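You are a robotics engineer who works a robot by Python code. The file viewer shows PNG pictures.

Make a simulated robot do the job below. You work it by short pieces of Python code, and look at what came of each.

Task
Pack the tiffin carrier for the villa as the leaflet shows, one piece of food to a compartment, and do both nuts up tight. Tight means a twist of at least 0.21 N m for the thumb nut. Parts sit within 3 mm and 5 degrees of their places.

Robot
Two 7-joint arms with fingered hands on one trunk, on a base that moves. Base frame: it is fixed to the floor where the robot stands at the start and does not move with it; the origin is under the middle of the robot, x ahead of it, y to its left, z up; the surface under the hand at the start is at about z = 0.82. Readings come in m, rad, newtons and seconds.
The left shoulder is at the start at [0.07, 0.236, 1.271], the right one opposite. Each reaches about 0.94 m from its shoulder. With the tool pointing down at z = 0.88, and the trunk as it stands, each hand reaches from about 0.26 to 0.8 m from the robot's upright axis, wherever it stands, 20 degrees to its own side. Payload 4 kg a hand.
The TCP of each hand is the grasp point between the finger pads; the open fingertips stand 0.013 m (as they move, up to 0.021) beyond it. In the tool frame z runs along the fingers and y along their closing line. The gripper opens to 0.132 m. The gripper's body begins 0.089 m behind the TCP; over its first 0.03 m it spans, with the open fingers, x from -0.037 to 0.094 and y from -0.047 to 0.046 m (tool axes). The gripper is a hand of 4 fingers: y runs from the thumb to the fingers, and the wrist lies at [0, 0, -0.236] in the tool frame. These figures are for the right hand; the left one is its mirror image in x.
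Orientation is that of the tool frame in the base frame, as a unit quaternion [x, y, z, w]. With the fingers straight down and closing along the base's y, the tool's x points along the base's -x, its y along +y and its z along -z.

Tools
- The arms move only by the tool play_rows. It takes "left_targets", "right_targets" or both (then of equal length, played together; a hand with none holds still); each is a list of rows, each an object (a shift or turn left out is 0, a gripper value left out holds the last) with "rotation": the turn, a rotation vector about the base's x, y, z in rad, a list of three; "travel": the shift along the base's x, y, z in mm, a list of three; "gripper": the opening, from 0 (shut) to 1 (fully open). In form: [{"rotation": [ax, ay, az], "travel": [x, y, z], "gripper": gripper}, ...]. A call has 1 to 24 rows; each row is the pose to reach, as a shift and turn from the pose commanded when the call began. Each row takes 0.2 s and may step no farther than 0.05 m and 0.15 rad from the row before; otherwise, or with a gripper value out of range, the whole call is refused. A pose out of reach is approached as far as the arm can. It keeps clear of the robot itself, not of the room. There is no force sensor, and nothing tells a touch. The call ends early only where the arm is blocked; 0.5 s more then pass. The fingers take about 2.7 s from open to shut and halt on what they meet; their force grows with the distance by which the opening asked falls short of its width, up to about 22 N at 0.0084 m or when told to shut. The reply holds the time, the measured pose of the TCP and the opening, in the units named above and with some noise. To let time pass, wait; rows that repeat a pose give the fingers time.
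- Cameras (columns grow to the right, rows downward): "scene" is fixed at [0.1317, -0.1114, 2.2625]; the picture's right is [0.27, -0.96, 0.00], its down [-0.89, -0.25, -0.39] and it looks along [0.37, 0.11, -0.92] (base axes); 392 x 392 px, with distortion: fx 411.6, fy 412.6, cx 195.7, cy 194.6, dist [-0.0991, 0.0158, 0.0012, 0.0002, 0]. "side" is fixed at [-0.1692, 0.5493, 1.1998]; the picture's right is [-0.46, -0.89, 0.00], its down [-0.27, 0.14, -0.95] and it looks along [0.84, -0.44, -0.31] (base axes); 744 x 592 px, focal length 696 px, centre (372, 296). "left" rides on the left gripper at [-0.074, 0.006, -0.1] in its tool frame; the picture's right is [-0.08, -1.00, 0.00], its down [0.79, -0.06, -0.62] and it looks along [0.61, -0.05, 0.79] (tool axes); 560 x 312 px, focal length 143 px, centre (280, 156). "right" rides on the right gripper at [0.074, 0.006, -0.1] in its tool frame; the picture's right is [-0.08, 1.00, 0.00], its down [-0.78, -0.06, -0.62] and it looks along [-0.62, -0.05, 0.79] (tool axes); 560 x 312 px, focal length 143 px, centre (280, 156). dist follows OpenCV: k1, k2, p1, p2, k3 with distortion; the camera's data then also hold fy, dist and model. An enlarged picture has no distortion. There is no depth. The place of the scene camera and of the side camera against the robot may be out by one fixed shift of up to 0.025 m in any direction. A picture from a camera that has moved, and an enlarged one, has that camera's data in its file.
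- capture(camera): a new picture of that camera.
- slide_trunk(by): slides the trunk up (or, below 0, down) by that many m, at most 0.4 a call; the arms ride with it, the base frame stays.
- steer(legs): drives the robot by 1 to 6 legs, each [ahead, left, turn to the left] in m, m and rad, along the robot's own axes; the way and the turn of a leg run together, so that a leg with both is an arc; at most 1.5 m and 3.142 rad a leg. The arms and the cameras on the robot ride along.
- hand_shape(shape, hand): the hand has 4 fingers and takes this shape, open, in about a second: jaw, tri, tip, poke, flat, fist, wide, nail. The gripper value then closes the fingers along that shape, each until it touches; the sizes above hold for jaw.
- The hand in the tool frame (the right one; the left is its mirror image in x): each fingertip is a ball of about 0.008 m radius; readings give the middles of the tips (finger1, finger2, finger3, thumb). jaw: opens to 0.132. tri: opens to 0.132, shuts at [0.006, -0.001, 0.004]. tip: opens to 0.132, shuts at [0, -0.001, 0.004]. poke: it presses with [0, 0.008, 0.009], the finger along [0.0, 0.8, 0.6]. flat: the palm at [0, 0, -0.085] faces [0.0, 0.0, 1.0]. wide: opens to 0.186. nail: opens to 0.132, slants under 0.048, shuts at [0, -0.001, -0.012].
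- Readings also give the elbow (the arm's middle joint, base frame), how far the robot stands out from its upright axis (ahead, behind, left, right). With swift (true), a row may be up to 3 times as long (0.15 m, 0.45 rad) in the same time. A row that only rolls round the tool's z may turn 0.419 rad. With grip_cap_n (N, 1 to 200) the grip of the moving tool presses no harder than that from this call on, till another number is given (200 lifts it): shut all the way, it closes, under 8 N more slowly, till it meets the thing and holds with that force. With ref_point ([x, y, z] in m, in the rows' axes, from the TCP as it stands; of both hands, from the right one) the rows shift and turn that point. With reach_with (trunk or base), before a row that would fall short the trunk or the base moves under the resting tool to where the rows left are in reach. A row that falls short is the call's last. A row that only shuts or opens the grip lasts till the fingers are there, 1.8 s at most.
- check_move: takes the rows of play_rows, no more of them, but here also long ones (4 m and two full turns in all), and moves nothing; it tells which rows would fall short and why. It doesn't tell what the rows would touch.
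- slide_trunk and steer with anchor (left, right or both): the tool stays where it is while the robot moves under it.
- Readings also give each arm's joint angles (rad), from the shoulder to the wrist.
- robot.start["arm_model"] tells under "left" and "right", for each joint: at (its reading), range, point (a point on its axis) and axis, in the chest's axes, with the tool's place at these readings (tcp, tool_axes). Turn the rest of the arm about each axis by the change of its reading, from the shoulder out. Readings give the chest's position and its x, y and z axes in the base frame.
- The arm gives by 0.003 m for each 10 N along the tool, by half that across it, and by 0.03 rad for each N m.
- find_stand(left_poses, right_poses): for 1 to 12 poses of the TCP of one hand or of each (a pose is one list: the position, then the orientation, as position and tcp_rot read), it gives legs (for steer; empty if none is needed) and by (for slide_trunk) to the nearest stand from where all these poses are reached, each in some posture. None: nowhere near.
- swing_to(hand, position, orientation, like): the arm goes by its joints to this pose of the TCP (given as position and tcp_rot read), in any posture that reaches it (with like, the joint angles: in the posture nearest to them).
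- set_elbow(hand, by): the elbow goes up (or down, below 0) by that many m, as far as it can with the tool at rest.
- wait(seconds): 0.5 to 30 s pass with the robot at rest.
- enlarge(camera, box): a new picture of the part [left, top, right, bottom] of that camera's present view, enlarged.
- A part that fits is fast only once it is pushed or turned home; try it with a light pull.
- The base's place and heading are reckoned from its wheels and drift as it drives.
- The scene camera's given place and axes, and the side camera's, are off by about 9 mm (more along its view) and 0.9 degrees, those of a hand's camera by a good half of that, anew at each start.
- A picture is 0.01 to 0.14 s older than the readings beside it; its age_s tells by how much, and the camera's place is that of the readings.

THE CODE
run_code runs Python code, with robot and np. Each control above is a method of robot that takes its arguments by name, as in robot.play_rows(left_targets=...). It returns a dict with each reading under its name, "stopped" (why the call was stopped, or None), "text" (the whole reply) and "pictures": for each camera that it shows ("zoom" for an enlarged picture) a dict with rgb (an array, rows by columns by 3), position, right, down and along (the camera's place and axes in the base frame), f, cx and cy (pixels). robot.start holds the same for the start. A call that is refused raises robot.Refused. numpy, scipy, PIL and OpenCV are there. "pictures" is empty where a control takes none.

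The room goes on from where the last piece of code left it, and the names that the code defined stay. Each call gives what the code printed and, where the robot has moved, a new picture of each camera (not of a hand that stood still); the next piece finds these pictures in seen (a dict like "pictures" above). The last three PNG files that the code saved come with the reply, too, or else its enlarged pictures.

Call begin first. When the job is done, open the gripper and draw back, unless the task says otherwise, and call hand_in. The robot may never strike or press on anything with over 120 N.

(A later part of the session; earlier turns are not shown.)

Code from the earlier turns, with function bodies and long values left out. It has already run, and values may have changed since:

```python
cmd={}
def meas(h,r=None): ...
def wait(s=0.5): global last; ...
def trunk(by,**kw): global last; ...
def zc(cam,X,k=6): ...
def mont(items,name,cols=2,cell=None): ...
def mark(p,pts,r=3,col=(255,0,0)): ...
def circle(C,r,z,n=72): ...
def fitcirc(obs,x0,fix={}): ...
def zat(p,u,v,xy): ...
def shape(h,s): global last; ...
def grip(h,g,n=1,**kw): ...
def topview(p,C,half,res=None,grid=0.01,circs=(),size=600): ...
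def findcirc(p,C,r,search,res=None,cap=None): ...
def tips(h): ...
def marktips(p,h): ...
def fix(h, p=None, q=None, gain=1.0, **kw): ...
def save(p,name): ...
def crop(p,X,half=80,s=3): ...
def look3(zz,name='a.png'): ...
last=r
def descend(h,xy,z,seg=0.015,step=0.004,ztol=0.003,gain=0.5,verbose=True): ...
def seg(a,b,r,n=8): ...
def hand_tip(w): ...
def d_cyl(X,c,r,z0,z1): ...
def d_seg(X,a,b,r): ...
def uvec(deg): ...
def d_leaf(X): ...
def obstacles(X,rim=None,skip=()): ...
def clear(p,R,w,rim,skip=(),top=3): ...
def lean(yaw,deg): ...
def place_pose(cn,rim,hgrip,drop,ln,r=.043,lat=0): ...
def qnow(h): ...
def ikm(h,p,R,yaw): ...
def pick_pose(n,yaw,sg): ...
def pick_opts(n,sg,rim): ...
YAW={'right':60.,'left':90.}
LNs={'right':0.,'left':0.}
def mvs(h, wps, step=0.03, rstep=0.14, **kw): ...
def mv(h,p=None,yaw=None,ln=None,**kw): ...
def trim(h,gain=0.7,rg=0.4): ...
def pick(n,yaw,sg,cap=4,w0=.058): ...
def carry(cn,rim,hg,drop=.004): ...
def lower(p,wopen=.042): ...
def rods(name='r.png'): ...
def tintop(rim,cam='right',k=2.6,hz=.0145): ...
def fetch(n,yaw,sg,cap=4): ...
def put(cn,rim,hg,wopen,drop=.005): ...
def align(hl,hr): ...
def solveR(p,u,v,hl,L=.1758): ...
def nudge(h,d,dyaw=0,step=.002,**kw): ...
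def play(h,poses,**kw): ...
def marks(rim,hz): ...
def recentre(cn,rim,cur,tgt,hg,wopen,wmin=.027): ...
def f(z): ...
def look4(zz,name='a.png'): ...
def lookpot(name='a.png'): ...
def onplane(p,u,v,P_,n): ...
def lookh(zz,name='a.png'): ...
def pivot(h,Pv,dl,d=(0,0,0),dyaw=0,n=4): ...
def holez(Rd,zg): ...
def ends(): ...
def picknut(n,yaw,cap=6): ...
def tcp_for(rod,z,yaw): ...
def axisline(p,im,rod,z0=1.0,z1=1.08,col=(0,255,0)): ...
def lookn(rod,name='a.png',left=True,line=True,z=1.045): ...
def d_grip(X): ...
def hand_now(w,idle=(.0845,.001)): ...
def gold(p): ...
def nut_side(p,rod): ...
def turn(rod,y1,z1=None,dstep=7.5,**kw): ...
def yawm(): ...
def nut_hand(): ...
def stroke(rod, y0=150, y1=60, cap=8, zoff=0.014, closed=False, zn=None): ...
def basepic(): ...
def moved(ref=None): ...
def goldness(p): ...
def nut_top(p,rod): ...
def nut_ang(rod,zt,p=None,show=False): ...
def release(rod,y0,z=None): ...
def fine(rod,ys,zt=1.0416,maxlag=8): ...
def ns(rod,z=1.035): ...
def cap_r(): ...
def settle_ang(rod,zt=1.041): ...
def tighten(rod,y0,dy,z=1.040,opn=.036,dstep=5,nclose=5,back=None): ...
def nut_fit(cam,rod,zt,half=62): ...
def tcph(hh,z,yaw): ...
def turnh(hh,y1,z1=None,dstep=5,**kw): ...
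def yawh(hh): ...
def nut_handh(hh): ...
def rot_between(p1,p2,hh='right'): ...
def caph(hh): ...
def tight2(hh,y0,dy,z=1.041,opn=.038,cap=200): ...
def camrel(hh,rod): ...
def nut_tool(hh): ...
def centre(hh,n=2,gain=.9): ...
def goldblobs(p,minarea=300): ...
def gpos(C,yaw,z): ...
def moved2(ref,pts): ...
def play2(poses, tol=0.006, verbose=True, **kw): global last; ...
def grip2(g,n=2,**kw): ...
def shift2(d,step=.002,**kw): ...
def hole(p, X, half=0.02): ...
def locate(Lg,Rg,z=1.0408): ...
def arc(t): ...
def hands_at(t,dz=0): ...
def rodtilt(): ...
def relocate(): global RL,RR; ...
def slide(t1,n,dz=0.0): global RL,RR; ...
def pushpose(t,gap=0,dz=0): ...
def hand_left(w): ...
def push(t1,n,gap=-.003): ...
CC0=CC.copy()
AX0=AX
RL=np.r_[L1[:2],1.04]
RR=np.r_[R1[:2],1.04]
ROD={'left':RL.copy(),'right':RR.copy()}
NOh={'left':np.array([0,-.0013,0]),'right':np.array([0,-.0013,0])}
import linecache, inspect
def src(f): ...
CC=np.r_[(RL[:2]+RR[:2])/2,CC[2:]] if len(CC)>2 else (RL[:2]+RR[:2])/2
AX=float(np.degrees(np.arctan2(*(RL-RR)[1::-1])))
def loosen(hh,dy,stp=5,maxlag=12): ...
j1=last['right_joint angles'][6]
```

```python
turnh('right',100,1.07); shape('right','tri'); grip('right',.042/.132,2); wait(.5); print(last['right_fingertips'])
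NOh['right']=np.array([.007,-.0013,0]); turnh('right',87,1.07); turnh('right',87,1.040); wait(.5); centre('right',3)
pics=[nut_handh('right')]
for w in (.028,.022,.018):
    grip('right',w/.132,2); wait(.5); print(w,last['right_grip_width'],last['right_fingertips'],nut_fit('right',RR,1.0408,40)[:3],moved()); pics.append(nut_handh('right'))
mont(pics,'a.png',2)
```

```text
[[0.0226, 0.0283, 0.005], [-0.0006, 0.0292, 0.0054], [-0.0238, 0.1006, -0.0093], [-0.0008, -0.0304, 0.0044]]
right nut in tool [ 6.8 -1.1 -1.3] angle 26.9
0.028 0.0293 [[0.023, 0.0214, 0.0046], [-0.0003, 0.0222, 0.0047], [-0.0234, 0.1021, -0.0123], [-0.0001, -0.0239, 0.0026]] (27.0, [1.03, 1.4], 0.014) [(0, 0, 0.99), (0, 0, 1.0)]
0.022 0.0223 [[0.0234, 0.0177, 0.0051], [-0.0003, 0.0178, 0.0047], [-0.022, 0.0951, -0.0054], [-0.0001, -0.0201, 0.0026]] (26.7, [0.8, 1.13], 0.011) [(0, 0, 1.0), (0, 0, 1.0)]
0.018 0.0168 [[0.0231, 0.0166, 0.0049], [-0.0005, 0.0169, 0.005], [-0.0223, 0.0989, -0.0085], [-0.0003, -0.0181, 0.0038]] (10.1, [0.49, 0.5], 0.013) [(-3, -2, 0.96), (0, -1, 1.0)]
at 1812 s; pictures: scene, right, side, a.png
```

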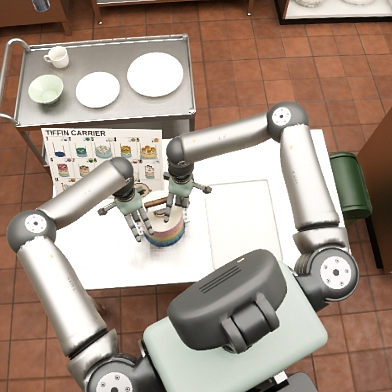

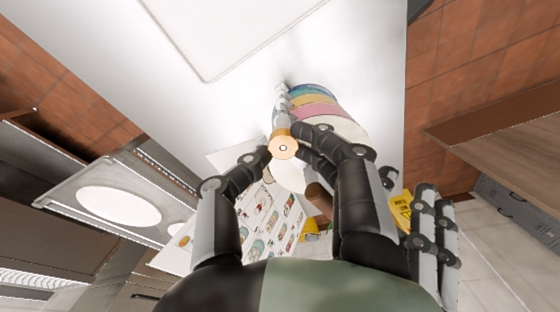

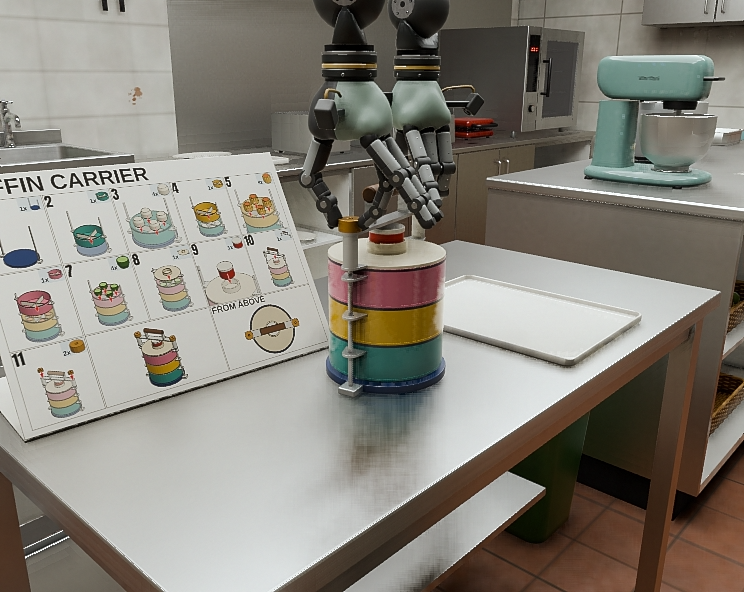

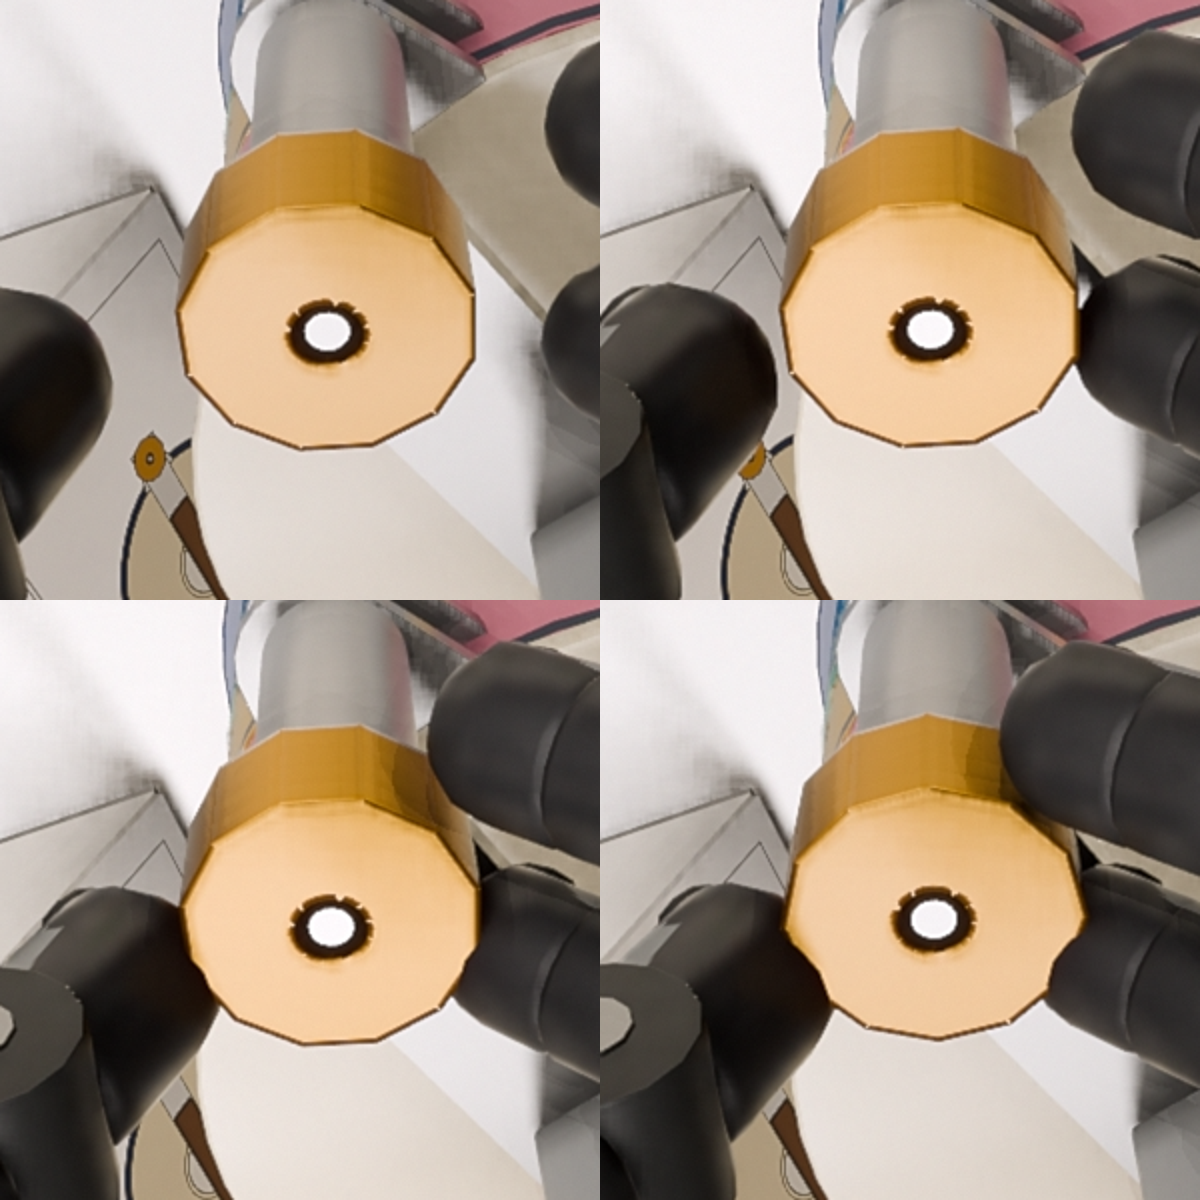

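```python
t1=loosen('right',66,stp=8,maxlag=15)
pic=nut_handh('right'); j1=last['right_joint angles'][6]
grip('right',.040/.132,1); wait(.5); print('j7',last['right_joint angles'][6]-j1,nut_fit('right',RR,1.0408,45)[:3],moved())
UN={'right':13.4+1+t1,'left':0}
mont([pic,nut_handh('right')],'a.png',2)
```

```text
hand 7.3 nut 4.1 dyaw 0.12 w 0.0183 tips [-0.0001, 0.0174, 0.0048] [0.0002, -0.0159, 0.003] [(-3, -3, 0.96), (2, -1, 1.0)]
hand 14.7 nut 5.7 dyaw -0.22 w 0.0179 tips [-0.0001, 0.0159, 0.005] [0.0005, -0.018, 0.0027] [(-3, -4, 0.95), (3, -2, 1.0)]
hand 22.0 nut 1.4 dyaw -0.04 w 0.0169 tips [0.0003, 0.0165, 0.0051] [-0.0002, -0.0182, 0.0045] [(1, -5, 0.95), (6, -3, 1.0)]
slips
j7 0.0 (23.9, [-0.82, -5.32], 0.099) [(2, -5, 0.94), (6, -3, 1.0)]
at 1819 s; pictures: scene, right, side, a.png
```

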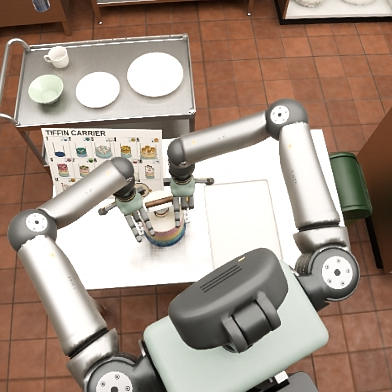

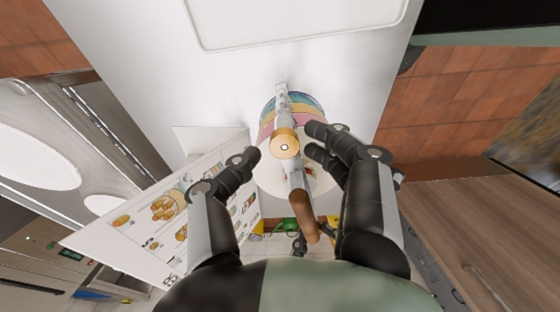

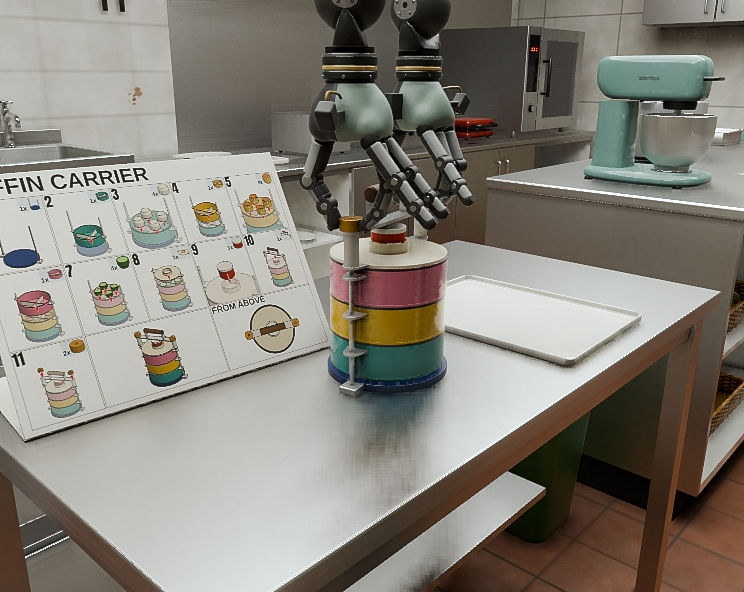

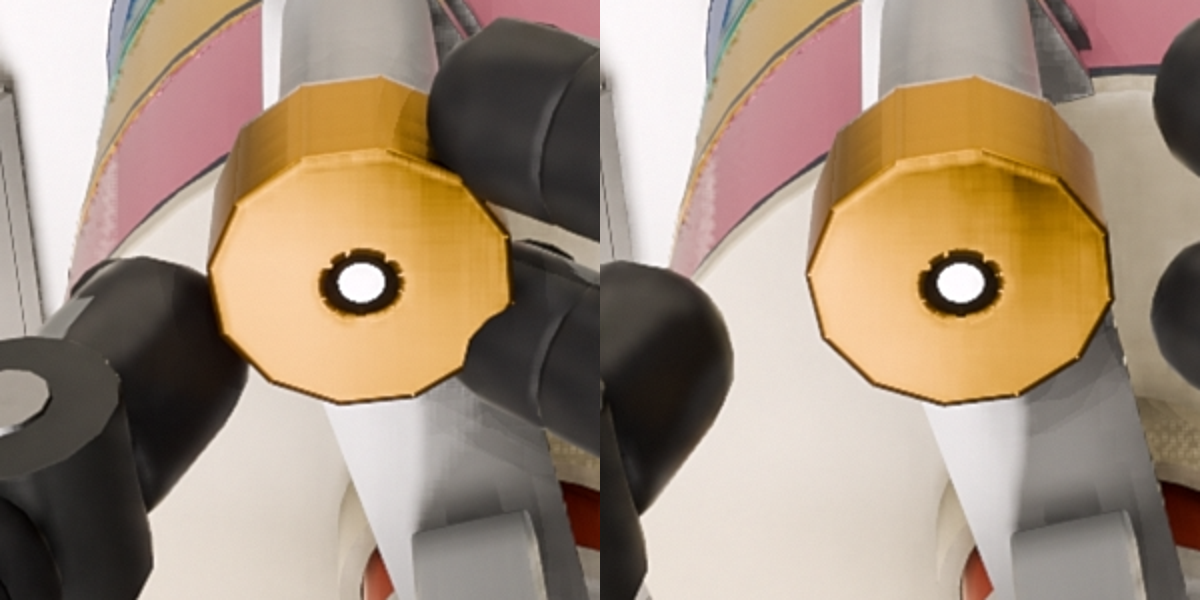

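```python
RR=RR+np.array([-.0008,-.0053,0])
print(nut_fit('right',RR,1.0408,45)[:3],nut_fit('left',RL,1.0408,45)[:3])
turnh('right',YAW['right'],1.07); shape('right','tip'); grip('right',.042/.132,2)
NOh['right']=np.array([0,-.0013,0]); ROD['right']=ROD['right']+np.array([-.0005,-.003,0]); turnh('right',84,1.07); turnh('right',84,1.040); wait(.5); a=centre('right',3)
y0=80+(a-80)%30; print(a,y0); turnh('right',y0); wait(.5); centre('right',2)
REF=basepic()
grip('right',.012/.132,3); print(last['right_grip_width'],last['right_fingertips'],moved())
t1=loosen('right',60,stp=6)
mont([nut_handh('left'),nut_handh('right')],'a.png')
```

```text
(24.4, [-0.29, -0.07], 0.042) (0.9, [2.94, -1.68], 0.016)
right nut in tool [ 0.5 -0.7 -1.3] angle 23.7
right nut in tool [ 0.7 -1.4 -1.3] angle 23.8
right nut in tool [ 0.2 -0.9 -1.3] angle 23.7
23.7 83.7
right nut in tool [-0.9 -1.2 -1.3] angle 23.7
right nut in tool [-0.2 -1.  -1.3] angle 23.7
0.023 [[0.023, 0.0843, 0.0008], [-0.0002, 0.0182, 0.0035], [-0.0231, 0.0877, -0.0015], [0.0005, -0.0193, 0.003]] [(0, 0, 1.0), (0, 0, 1.0)]
hand 6.0 nut 0.4 dyaw -0.19 w 0.0233 tips [-0.0004, 0.0175, 0.0043] [0.0, -0.02, 0.0028] [(0, 0, 1.0), (0, 0, 1.0)]
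hand 12.0 nut 1.3 dyaw -0.67 w 0.0237 tips [0.0002, 0.0182, 0.004] [0.0, -0.02, 0.0028] [(0, 0, 1.0), (0, 0, 1.0)]
hand 18.0 nut 1.4 dyaw -0.09 w 0.0235 tips [0.0002, 0.0182, 0.004] [0.0, -0.02, 0.0028] [(0, 0, 0.97), (0, 0, 1.0)]
slips
at 1838 s; pictures: scene, right, side, a.png
```

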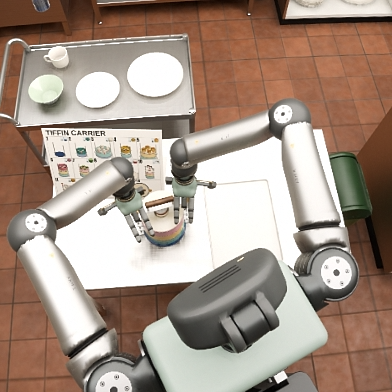

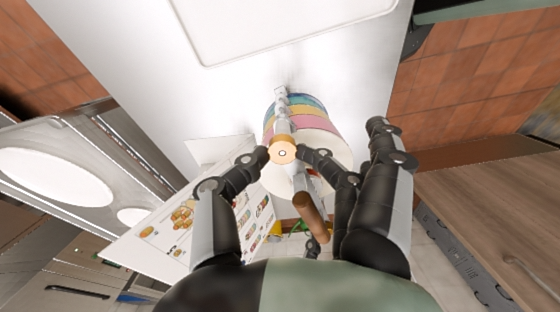

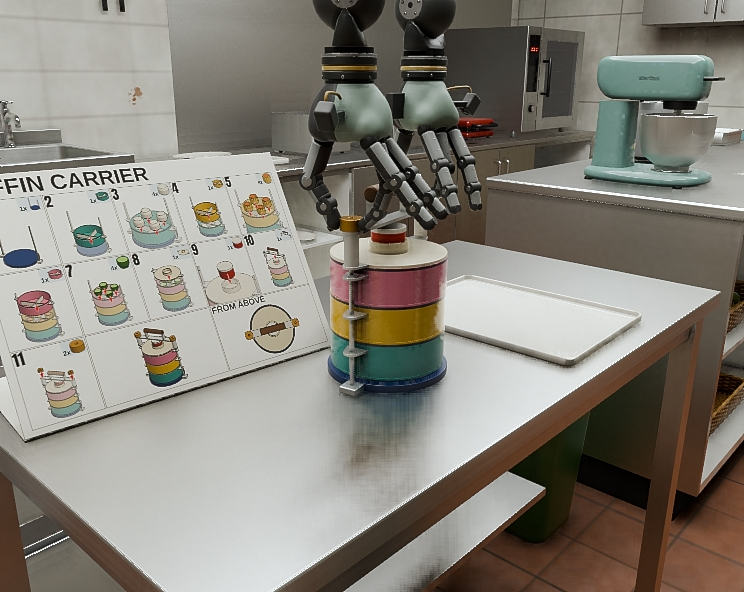

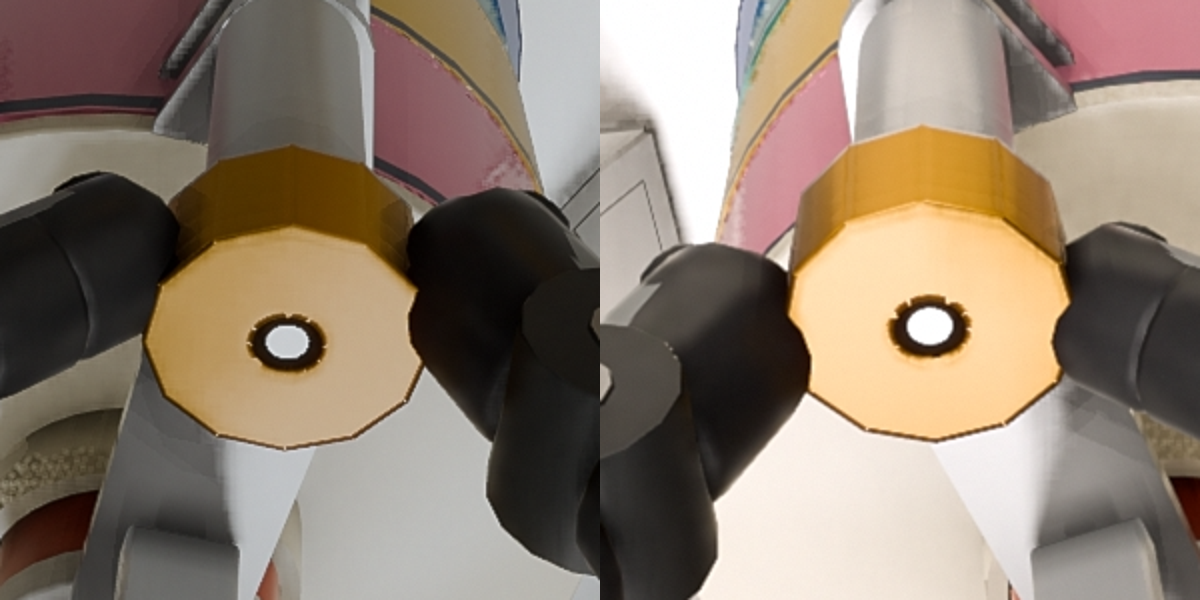

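```python
print('left nut',nut_fit('left',RL,1.0408,45)[:3],last['left_fingertips'])
grip2(.042/.132,2); wait(.5)
fl=nut_fit('left',RL,1.0408,45); fr=nut_fit('right',RR,1.0408,45); print(fl[:3],fr[:3],moved())
RL=RL+np.r_[np.array(fl[1])/1000,0]
aL=centre('left',3); yl=108+(aL-108)%30; turnh('left',yl); wait(.5); centre('left',3)
aR=fr[0]; yr=80+(aR-80)%30; turnh('right',yr); wait(.5); centre('right',3)
REF=basepic()
grip('left',.021/.132,2,grip_cap_n=200); grip('right',.012/.132,3)
def creep(hh,lead,n,dt=1.5,ymax=160,ymin=75):
    rod=RL if hh=='left' else RR; oh='right' if hh=='left' else 'left'; orod=RR if hh=='left' else RL
    a=nut_fit(hh,rod,1.0408,40)[0]; A0=YAW[hh]-lead/2+((a-YAW[hh]+lead/2+15)%30-15); A=A0
    for i in range(n):
        y=A+lead
        if y>ymax or y<ymin: break
        turnh(hh,y); wait(dt); f_=nut_fit(hh,rod,1.0408,40); A+=(f_[0]-A+15)%30-15; m_=moved(); ft=last[hh+'_fingertips']
        print(round(last['time'],1),'hand',round(y,1),'nut',round(A,1),'dyaw',round(float(yawh(hh)-y),2),'j7',last[hh+'_joint angles'][6],'w',last[hh+'_grip_width'],f_[1],m_)
        if max(abs(m_[0][0]),abs(m_[1][0]),abs(m_[0][1]),abs(m_[1][1]))>6: print('carrier moved'); break
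    return A-A0
t1=creep('right',8,8)
print('left nut',nut_fit('left',RL,1.0408,45)[:3])
mont([nut_handh('left'),nut_handh('right')],'a.png')
```

```text
left nut (1.1, [3.91, -2.87], 0.045) [[-0.0226, 0.0971, -0.0073], [-0.0007, 0.0174, 0.0048], [0.0231, 0.1004, -0.0101], [-0.0001, -0.0193, 0.0037]]
err {'left': array([-0.4,  0.7, -1.2]), 'right': array([-1.7, -0.9, -0.2])} w 0.041 0.0429
(0.8, [3.74, -2.24], 0.04) (24.9, [-0.99, 2.36], 0.013) [(0, 0, 1.0), (0, 0, 1.0)]
left nut in tool [ 3.5 -2.  -1.3] angle 0.6
left nut in tool [ 0.1 -1.6 -1.3] angle 0.5
left nut in tool [ 0.1 -1.2 -1.3] angle 0.9
right nut in tool [ 0.2 -1.5 -1.3] angle 24.7
1850.8 hand 93.6 nut 96.3 dyaw -0.04 j7 0.414 w 0.0189 [-0.39, 0.14] [(0, 0, 1.0), (0, 0, 1.0)]
1853.4 hand 104.3 nut 99.8 dyaw -0.49 j7 0.253 w 0.019 [-0.76, 0.39] [(0, 0, 1.0), (0, 0, 1.0)]
1855.4 hand 107.8 nut 99.9 dyaw -0.39 j7 0.194 w 0.0189 [-0.96, 1.34] [(0, 0, 1.0), (0, 0, 1.0)]
1857.2 hand 107.9 nut 99.9 dyaw -0.49 j7 0.194 w 0.0189 [-0.96, 1.35] [(0, 0, 1.0), (0, 0, 1.0)]
1859.0 hand 107.9 nut 99.9 dyaw -0.49 j7 0.194 w 0.0189 [-0.96, 1.35] [(0, 0, 1.0), (0, 0, 1.0)]
1860.8 hand 107.9 nut 100.0 dyaw -0.49 j7 0.194 w 0.0189 [-0.95, 1.35] [(0, 0, 1.0), (0, 0, 1.0)]
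1862.6 hand 108.0 nut 99.9 dyaw -0.59 j7 0.194 w 0.0189 [-0.95, 1.36] [(0, 0, 1.0), (0, 0, 1.0)]
1864.4 hand 107.9 nut 99.9 dyaw -0.49 j7 0.194 w 0.0189 [-0.95, 1.35] [(0, 0, 1.0), (0, 0, 1.0)]
left nut (10.7, [0.22, -0.93], 0.015)
at 1864 s; pictures: scene, right, left, side, a.png
```

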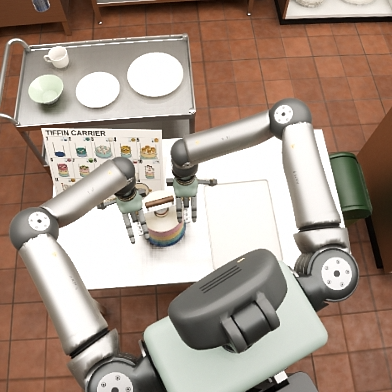

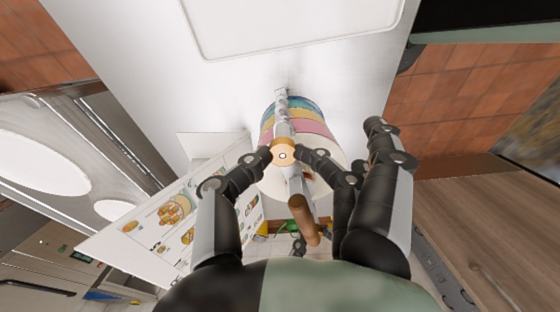

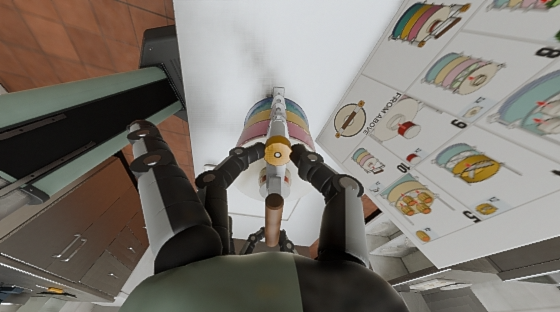

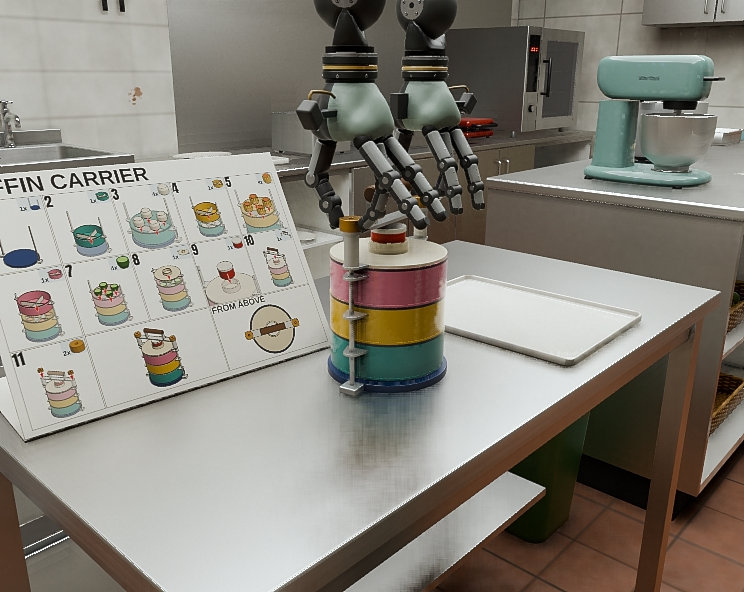

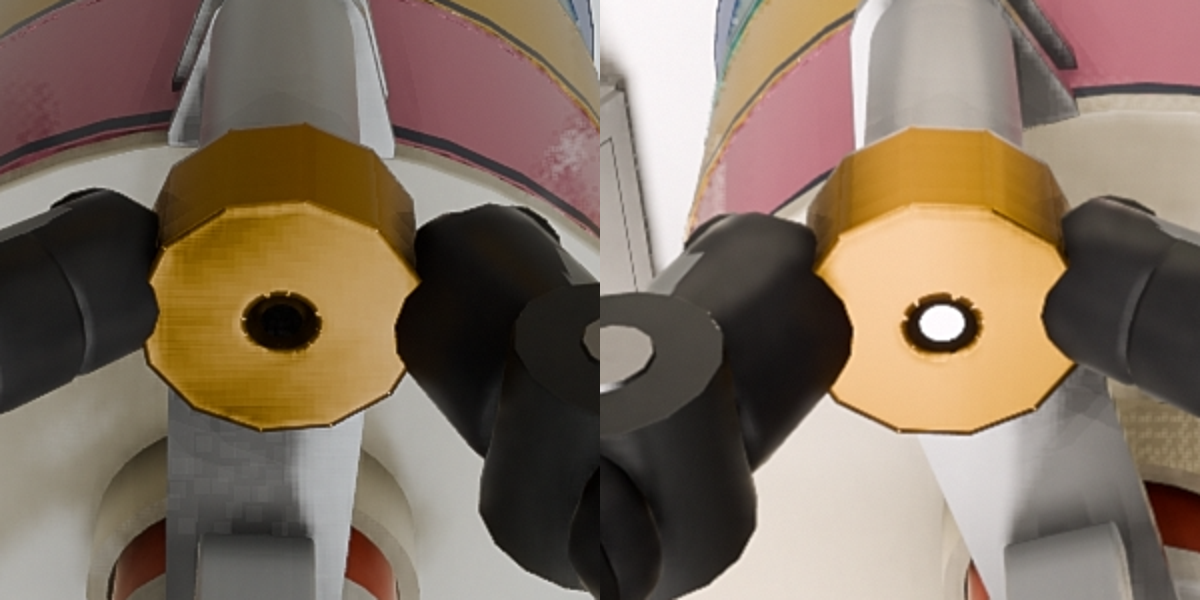

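```python
def springback(hh,opn=.040):
    p1=caph(hh); j1=last[hh+'_joint angles'][6]; P1=meas(hh)[0]
    grip(hh,opn/.132,1); wait(.5); p2=caph(hh); j2=last[hh+'_joint angles'][6]
    rb=rot_between(p1,p2,hh); print(hh,'spring-back',rb,'j7',round(j2-j1,3),'dp',np.round((meas(hh)[0]-P1)*1000,1),'tq %.3f'%(-np.radians(rb[0][2])/.03))
print({hh:np.round((meas(hh)[0]-cmd[hh][0])*1000,1) for hh in cmd})
springback('right'); print(nut_fit('right',RR,1.0408,45)[:3])
springback('left'); print(nut_fit('left',RL,1.0408,45)[:3])
turnh('right',100); wait(.5); centre('right',2)
grip('right',.012/.132,4,grip_cap_n=3); wait(1.); print(last['right_grip_width'],last['right_fingertips'],nut_fit('right',RR,1.0408,40)[:3])
for y in (96,92,96,100,104,108):
    turnh('right',y); wait(.5); print(y,round(float(yawh('right')-y),2),nut_fit('right',RR,1.0408,40)[:3],last['right_grip_width'],moved())
springback('right'); print(nut_fit('right',RR,1.0408,45)[:3])
mont([nut_handh('left'),nut_handh('right')],'a.png')
```

```text
{'left': array([-0.6,  0. , -0.1]), 'right': array([0. , 0.3, 1.1])}
right spring-back ([-0.064, 0.003, 0.305], 0.076) j7 -0.004 dp [-0.9 -1.9 -1.5] tq -0.177
(9.6, [-0.1, 2.57], 0.03)
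left spring-back ([0.001, -0.002, 0.0], 0.03) j7 0.0 dp [0. 0. 0.] tq -0.000
(10.6, [0.3, -0.93], 0.02)
right nut in tool [-0.4 -1.4 -1.3] angle 9.6
0.0232 [[0.0226, 0.0909, -0.0044], [0.0001, 0.02, 0.005], [-0.0225, 0.0907, -0.0043], [0.0006, -0.0218, 0.0045]] (9.8, [-0.66, 2.08], 0.017)
96 0.16 (10.0, [0.09, 0.58], 0.012) 0.0232 [(0, 0, 1.0), (0, 0, 1.0)]
92 -0.05 (9.9, [-0.01, 0.43], 0.012) 0.0228 [(0, 0, 1.0), (0, 0, 1.0)]
96 -0.16 (9.8, [-0.2, 1.4], 0.015) 0.0228 [(0, 0, 1.0), (0, 0, 1.0)]
100 -0.34 (10.0, [-0.11, -0.36], 0.011) 0.0227 [(0, 0, 1.0), (0, 0, 1.0)]
104 -0.03 (9.9, [-0.25, 1.84], 0.023) 0.0227 [(0, 0, 1.0), (0, 0, 1.0)]
108 0.07 (9.9, [-0.62, 2.17], 0.022) 0.0228 [(0, 0, 1.0), (0, 0, 1.0)]
right spring-back ([-0.03, -0.005, 0.129], 0.15) j7 -0.001 dp [-0.1 -0.3 -0.1] tq -0.075
(9.8, [-0.65, 2.18], 0.026)
at 1881 s; pictures: scene, right, left, side, a.png
```

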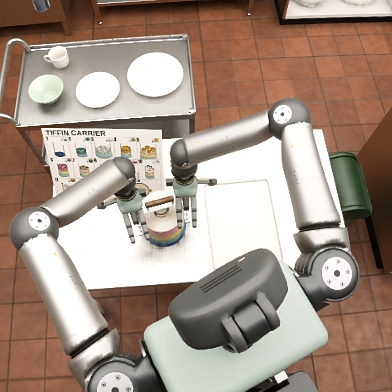

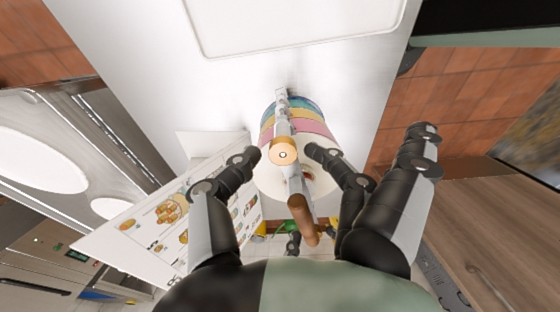

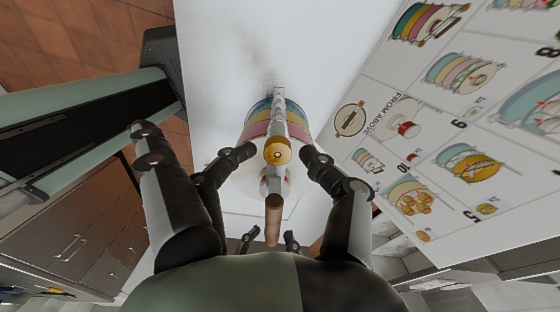

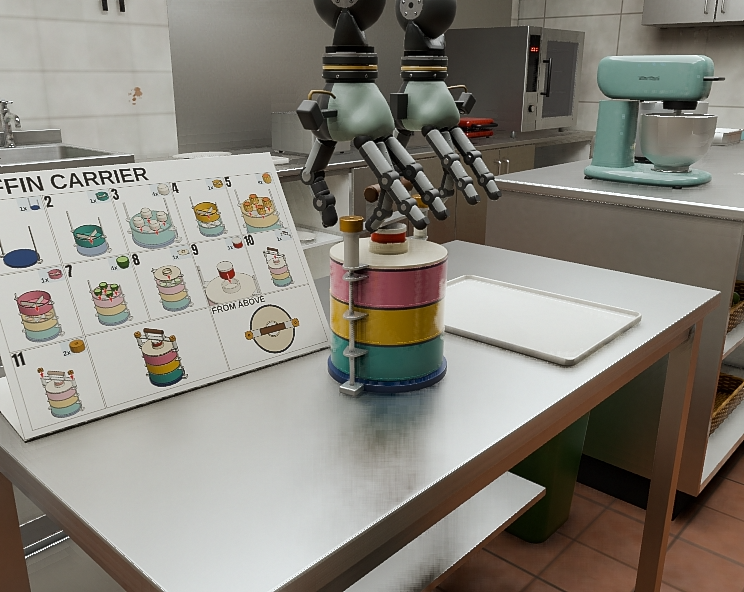

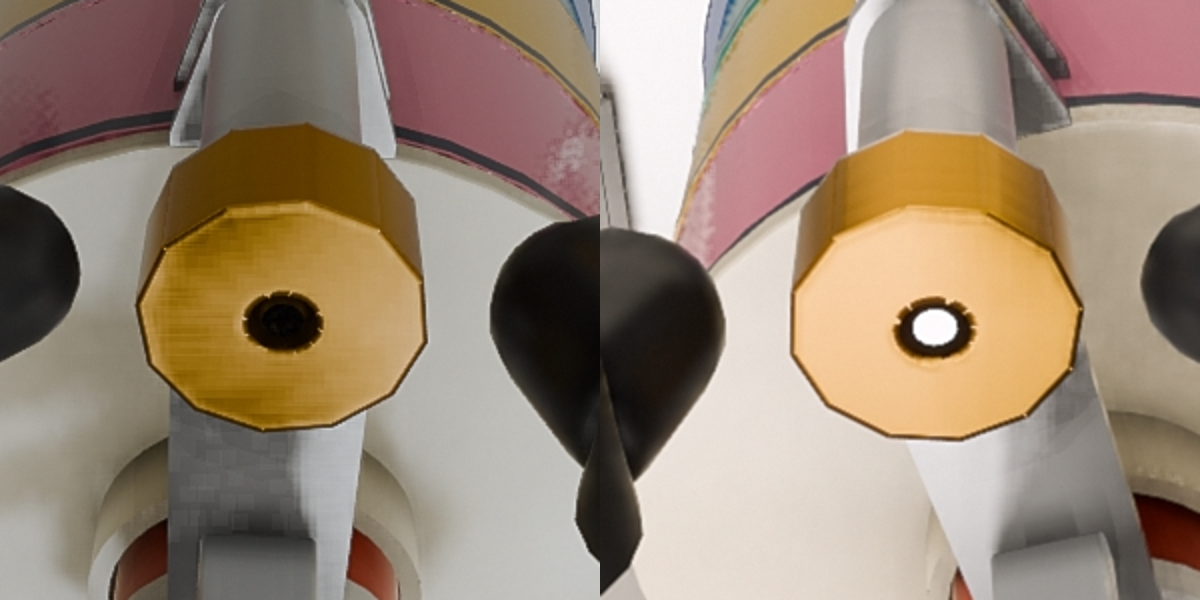

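```python
def updrods():
    global RL,RR,CC,AX
    fl=nut_fit('left',RL,1.0408,45); fr=nut_fit('right',RR,1.0408,45)
    RL=RL+np.r_[np.array(fl[1])/1000,0]; RR=RR+np.r_[np.array(fr[1])/1000,0]
    CC=np.r_[(RL[:2]+RR[:2])/2,1.0399]; AX=float(np.degrees(np.arctan2(*(RL-RR)[1::-1])))
    print('rods',RL[:2],RR[:2],'ax',round(AX,1),'off',np.round((CC-CC0)[:2]*1000,1),'angles',fl[0],fr[0]); return fl[0],fr[0]
turnh('right',YAW['right'],1.07); shape('right','tri'); grip('right',.042/.132,2,grip_cap_n=200)
NOh['right']=np.array([.008,-.0013,0]); turnh('right',90,1.07); turnh('right',90,1.040); wait(.5); centre('right',3)
turnh('left',130.6); wait(.5); centre('left',2); updrods()
REF=basepic()
grip('left',.022/.132,2); wait(.5)
a0=nut_fit('right',RR,1.0408,40)[0]; pics=[]
for w in (.020,.014):
    grip('right',w/.132,2); wait(.5); print(w,last['right_grip_width'],last['right_fingertips'],nut_fit('right',RR,1.0408,40)[:3],moved()); pics.append(nut_handh('right'))
t1=loosen('right',28,stp=7,maxlag=12); pics.append(nut_handh('right'))
springback('right'); pics.append(nut_handh('left'))
updrods()
mont(pics,'a.png',2)
```

```text
right nut in tool [ 9.3 -1.6 -1.3] angle 9.9
right nut in tool [ 7.3 -1.5 -1.3] angle 10.1
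right nut in tool [ 7.8 -1.3 -1.3] angle 10.0
left nut in tool [ 0.2 -1.1 -1.3] angle 10.1
rods [0.5587 0.2033] [0.6501 0.0525] ax 121.2 off [3.2 3.7] angles 10.2 10.0
0.02 0.0178 [[0.0231, 0.0165, 0.0048], [0.0007, 0.0174, 0.005], [-0.0232, 0.0967, -0.007], [-0.0001, -0.0181, 0.0028]] (7.2, [-0.99, -1.52], 0.017) [(-2, -1, 0.98), (0, 0, 1.0)]
0.014 0.0155 [[0.024, 0.0133, 0.0041], [-0.0005, 0.0151, 0.0056], [-0.0228, 0.0915, -0.0038], [0.0002, -0.0139, 0.0021]] (3.7, [-0.69, -0.92], 0.025) [(-2, -1, 0.96), (0, 0, 1.0)]
hand 7.0 nut 19.8 dyaw 0.13 w 0.0126 tips [-0.0005, 0.0154, 0.0051] [-0.0003, -0.0168, 0.0033] [(-2, -2, 0.98), (1, 0, 1.0)]
slips
right spring-back ([0.006, 0.057, 0.001], 0.156) j7 -0.001 dp [ 0.4 -1.4  0.6] tq -0.001
rods [0.5609 0.2027] [0.65   0.0518] ax 120.5 off [4.2 3.1] angles 4.9 14.1
at 1902 s; pictures: scene, right, left, side, a.png
```

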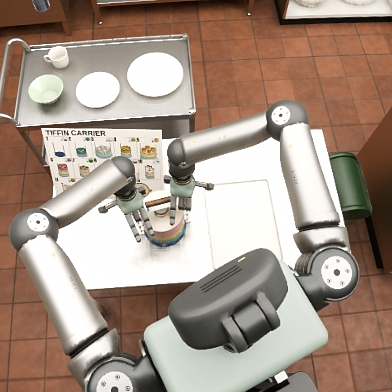

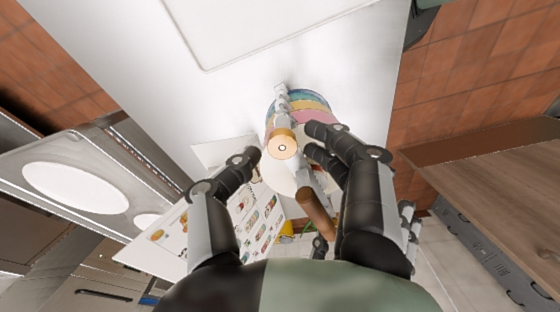

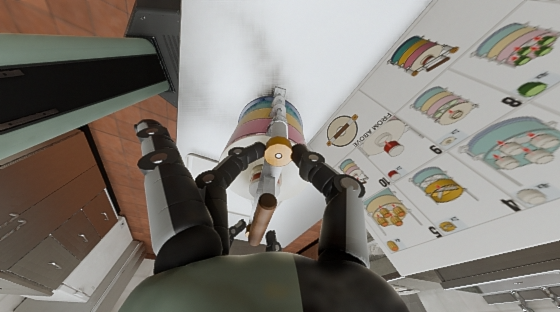

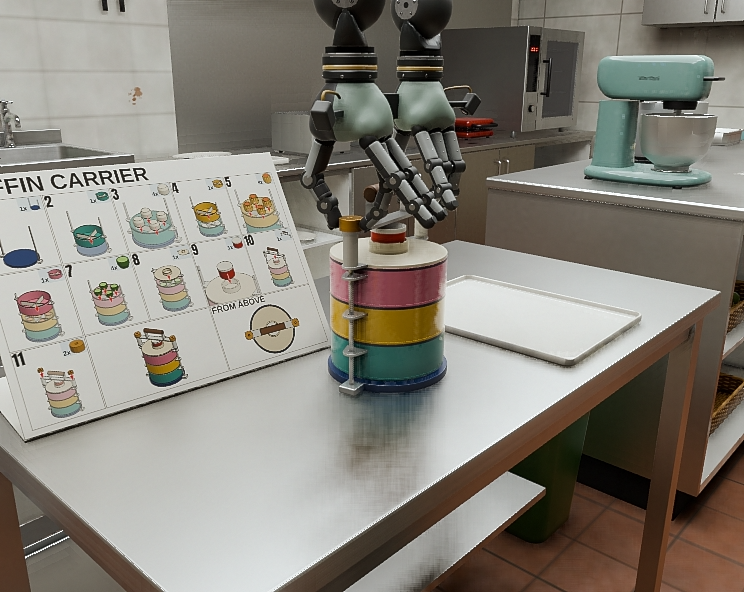

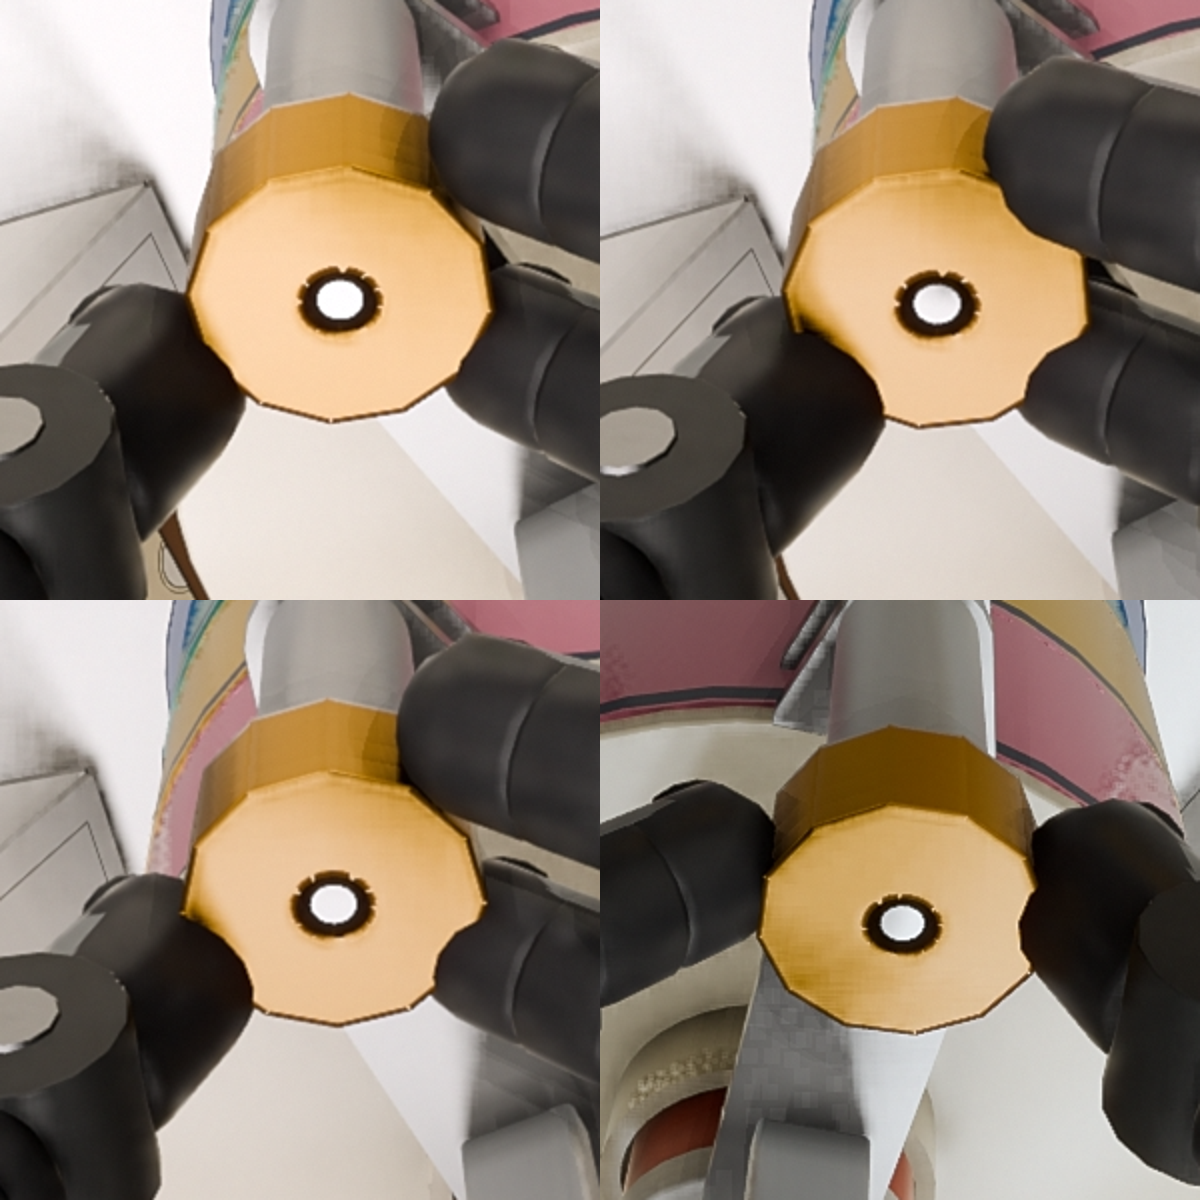

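```python
grip('left',.042/.132,1); wait(.5); updrods()
rl,pl=ns(RL); rr,pr=ns(RR); print(rl,rr)
turnh('right',YAW['right'],1.07); shape('right','tip'); grip('right',.042/.132,2,grip_cap_n=8)
NOh['right']=np.array([0,-.0013,0]); turnh('right',90,1.07); turnh('right',90,1.041); wait(.5); a=centre('right',3)
y0=78+(a-78)%30; turnh('right',y0); wait(.5); centre('right',2)
REF=basepic()
grip('right',.1,3,grip_cap_n=8); print(last['right_grip_width'],last['right_fingertips'],nut_fit('right',RR,1.0408,40)[:3])
t1=loosen('right',48,stp=6)
springback('right')
mont([pl,pr],'a.png',2)
```

```text
rods [0.561  0.2027] [0.65   0.0518] ax 120.5 off [4.2 3. ] angles 4.8 14.0
{'z': 1026.65, 'x': 1.15, 'w': 26.4, 'top': 1040.556} {'z': 1033.09, 'x': 0.81, 'w': 0.3, 'top': 1038.555}
right nut in tool [ 1.6 -1.8 -0.3] angle 14.1
right nut in tool [ 1.1 -0.9 -0.3] angle 14.3
right nut in tool [-0.2 -0.7 -0.3] angle 14.3
right nut in tool [-0.9 -2.  -0.3] angle 13.6
right nut in tool [-0.2 -1.6 -0.3] angle 13.8
0.0214 [[0.0233, 0.0885, -0.0005], [-0.0001, 0.0183, 0.0045], [-0.0226, 0.0875, -0.001], [0.0004, -0.0209, 0.0034]] (13.9, [-1.79, 0.49], 0.019)
hand 6.0 nut -0.2 dyaw -0.26 w 0.0207 tips [-0.0003, 0.0178, 0.0068] [0.0004, -0.0209, 0.0034] [(0, 0, 1.0), (0, 0, 1.0)]
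hand 12.0 nut 0.1 dyaw -0.21 w 0.0203 tips [-0.0003, 0.0178, 0.0068] [0.0004, -0.0209, 0.0034] [(0, 0, 1.0), (0, 0, 1.0)]
hand 18.0 nut 0.6 dyaw -0.45 w 0.0202 tips [-0.0003, 0.0178, 0.0068] [-0.0002, -0.0212, 0.0046] [(0, 0, 1.0), (0, 0, 1.0)]
slips
right spring-back ([0.022, -0.062, 0.234], 0.117) j7 -0.007 dp [1.2 0.4 0.7] tq -0.136
at 1926 s; pictures: scene, right, left, side, a.png
```

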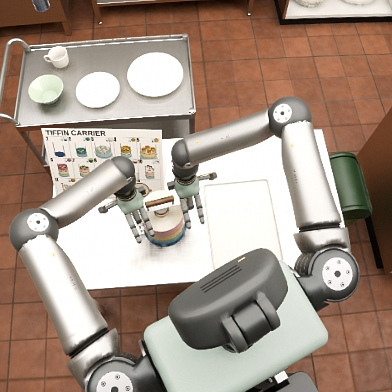

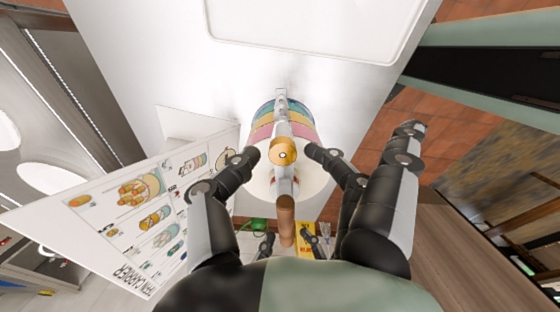

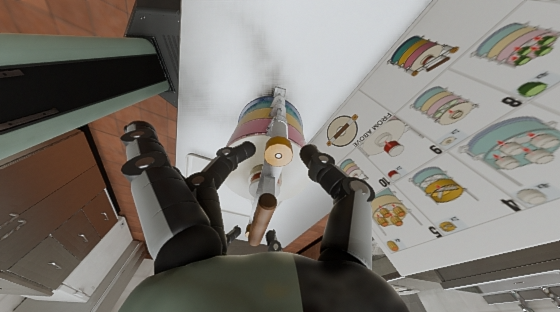

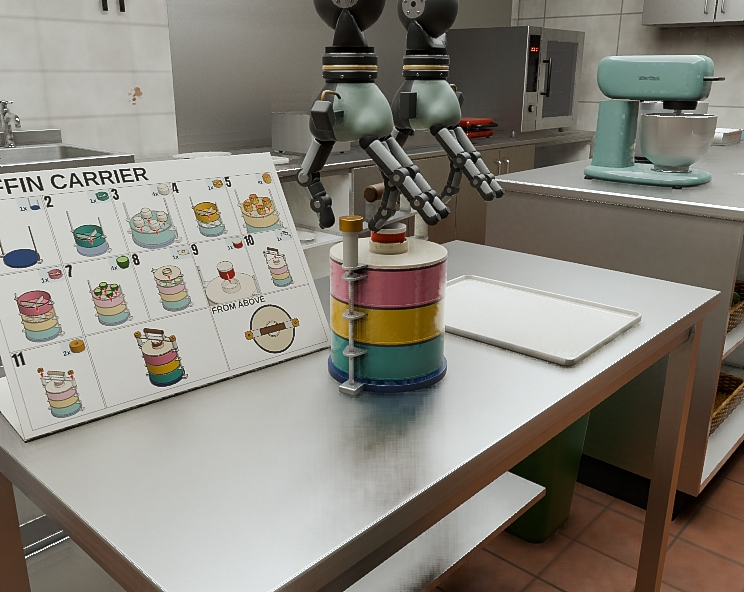

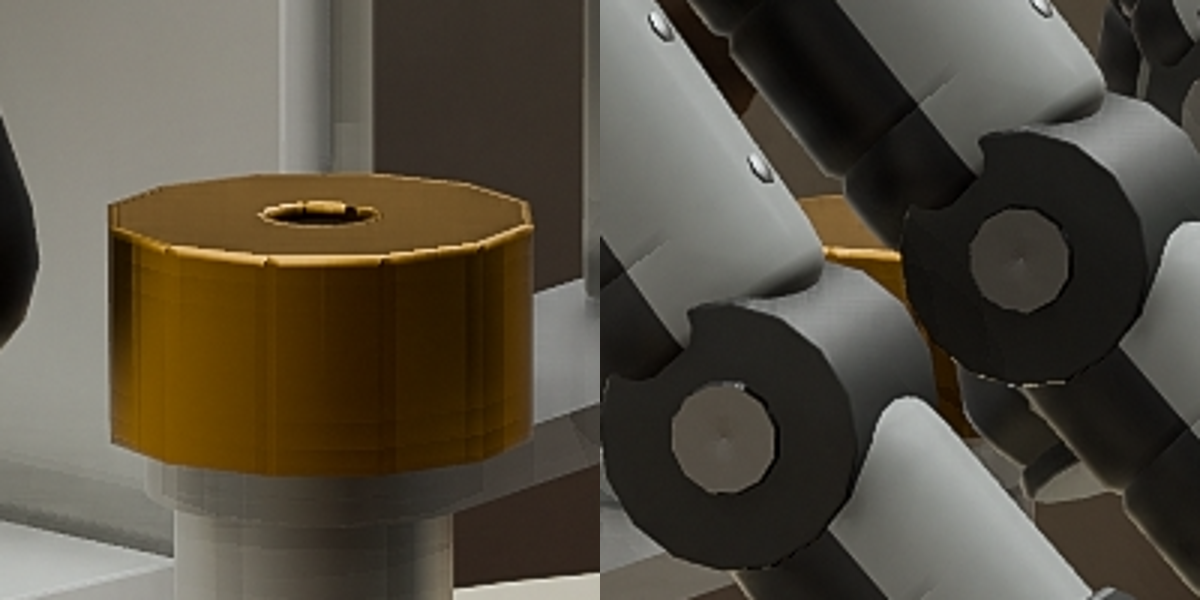

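```python
turnh('right',YAW['right'],1.07); shape('right','tri'); grip('right',.042/.132,2,grip_cap_n=200)
NOh['right']=np.array([.0075,-.0013,0]); turnh('right',92,1.07); turnh('right',92,1.0405); wait(.5); centre('right',3)
turnh('left',124.8); wait(.5); centre('left',3); updrods()
REF=basepic()
grip('left',.024/.132,2); wait(.5)
def hard(hh,dy,stp=7,opn=.004,pre=.024):
    rod=RL if hh=='left' else RR; pics=[]
    ap=nut_fit(hh,rod,1.0408,40)[0]; tot=0; y=YAW[hh]; y0=y; n=int(np.ceil(abs(dy)/stp)); sg=np.sign(dy)
    grip(hh,pre/.132,1)
    for i in range(-1,n):
        if i<0: grip(hh,opn/.132,2)
        else: y+=dy/n; turnh(hh,y,dstep=3.6)
        X,a=nut_tool(hh); d=sg*((sg*(a-ap)+8)%30-8); tot+=d; ap=a; m_=moved(); ft=last[hh+'_fingertips']
        print(round(last['time'],1),'hand',round(y-y0,1),'nut',round(float(tot),1),'dyaw',round(float(yawh(hh)-y),2),'w',last[hh+'_grip_width'],'nut in tool',np.round(X[:2]*1000,1),'tips y',[f[1] for f in ft],'dz',round((meas(hh)[0][2]-cmd[hh][0][2])*1000,1),m_)
        if i in(-1,n-1): pics.append(nut_handh(hh))
        if max(abs(m_[0][0]),abs(m_[1][0]),abs(m_[0][1]),abs(m_[1][1]))>7 or abs(X[0]-NOh[hh][0])>.004 or last[hh+'_grip_width']<.008: print('stop'); pics.append(nut_handh(hh)); break
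    springback(hh); a=nut_fit(hh,rod,1.0408,40)[0]; tot+=(a-ap+15)%30-15; print('nut turned',round(float(tot),1))
    return tot,pics
t1,pics=hard('right',28)
updrods()
mont(pics,'a.png',2)
```

```text
right nut in tool [ 7.8 -0.6 -0.8] angle 14.3
right nut in tool [ 8.  -1.4 -0.8] angle 14.2
left nut in tool [ 1.  -2.6 -1.3] angle 5.1
left nut in tool [ 0.4 -1.2 -1.3] angle 5.0
rods [0.5589 0.2021] [0.65  0.053] ax 121.4 off [3.2 3.4] angles 5.1 14.3
1943.1 hand 0 nut -3.6 dyaw 0.27 w 0.0088 nut in tool [ 8.6 -1. ] tips y [0.0079, 0.0135, 0.0992, -0.0157] dz -0.3 [(0, 0, 1.0), (0, 0, 1.0)]
1944.3 hand 7.0 nut 7.2 dyaw -0.24 w 0.0083 nut in tool [ 8.2 -0.6] tips y [0.0038, 0.0135, 0.0872, -0.0148] dz -0.1 [(-1, 0, 0.99), (0, 0, 1.0)]
1945.2 hand 14.0 nut 14.3 dyaw 0.1 w 0.0071 nut in tool [ 8.8 -0.1] tips y [0.0047, 0.0147, 0.0877, -0.0148] dz 1.7 [(-2, 0, 0.98), (0, 0, 1.0)]
stop
right spring-back ([0.05, 0.136, 0.09], 0.155) j7 -0.001 dp [ 0.7  1.7 -0.6] tq -0.052
nut turned 12.7
rods [0.5592 0.2025] [0.6489 0.0514] ax 120.7 off [2.8 2.8] angles 27.0 27.0
at 1947 s; pictures: scene, right, left, side, a.png
```

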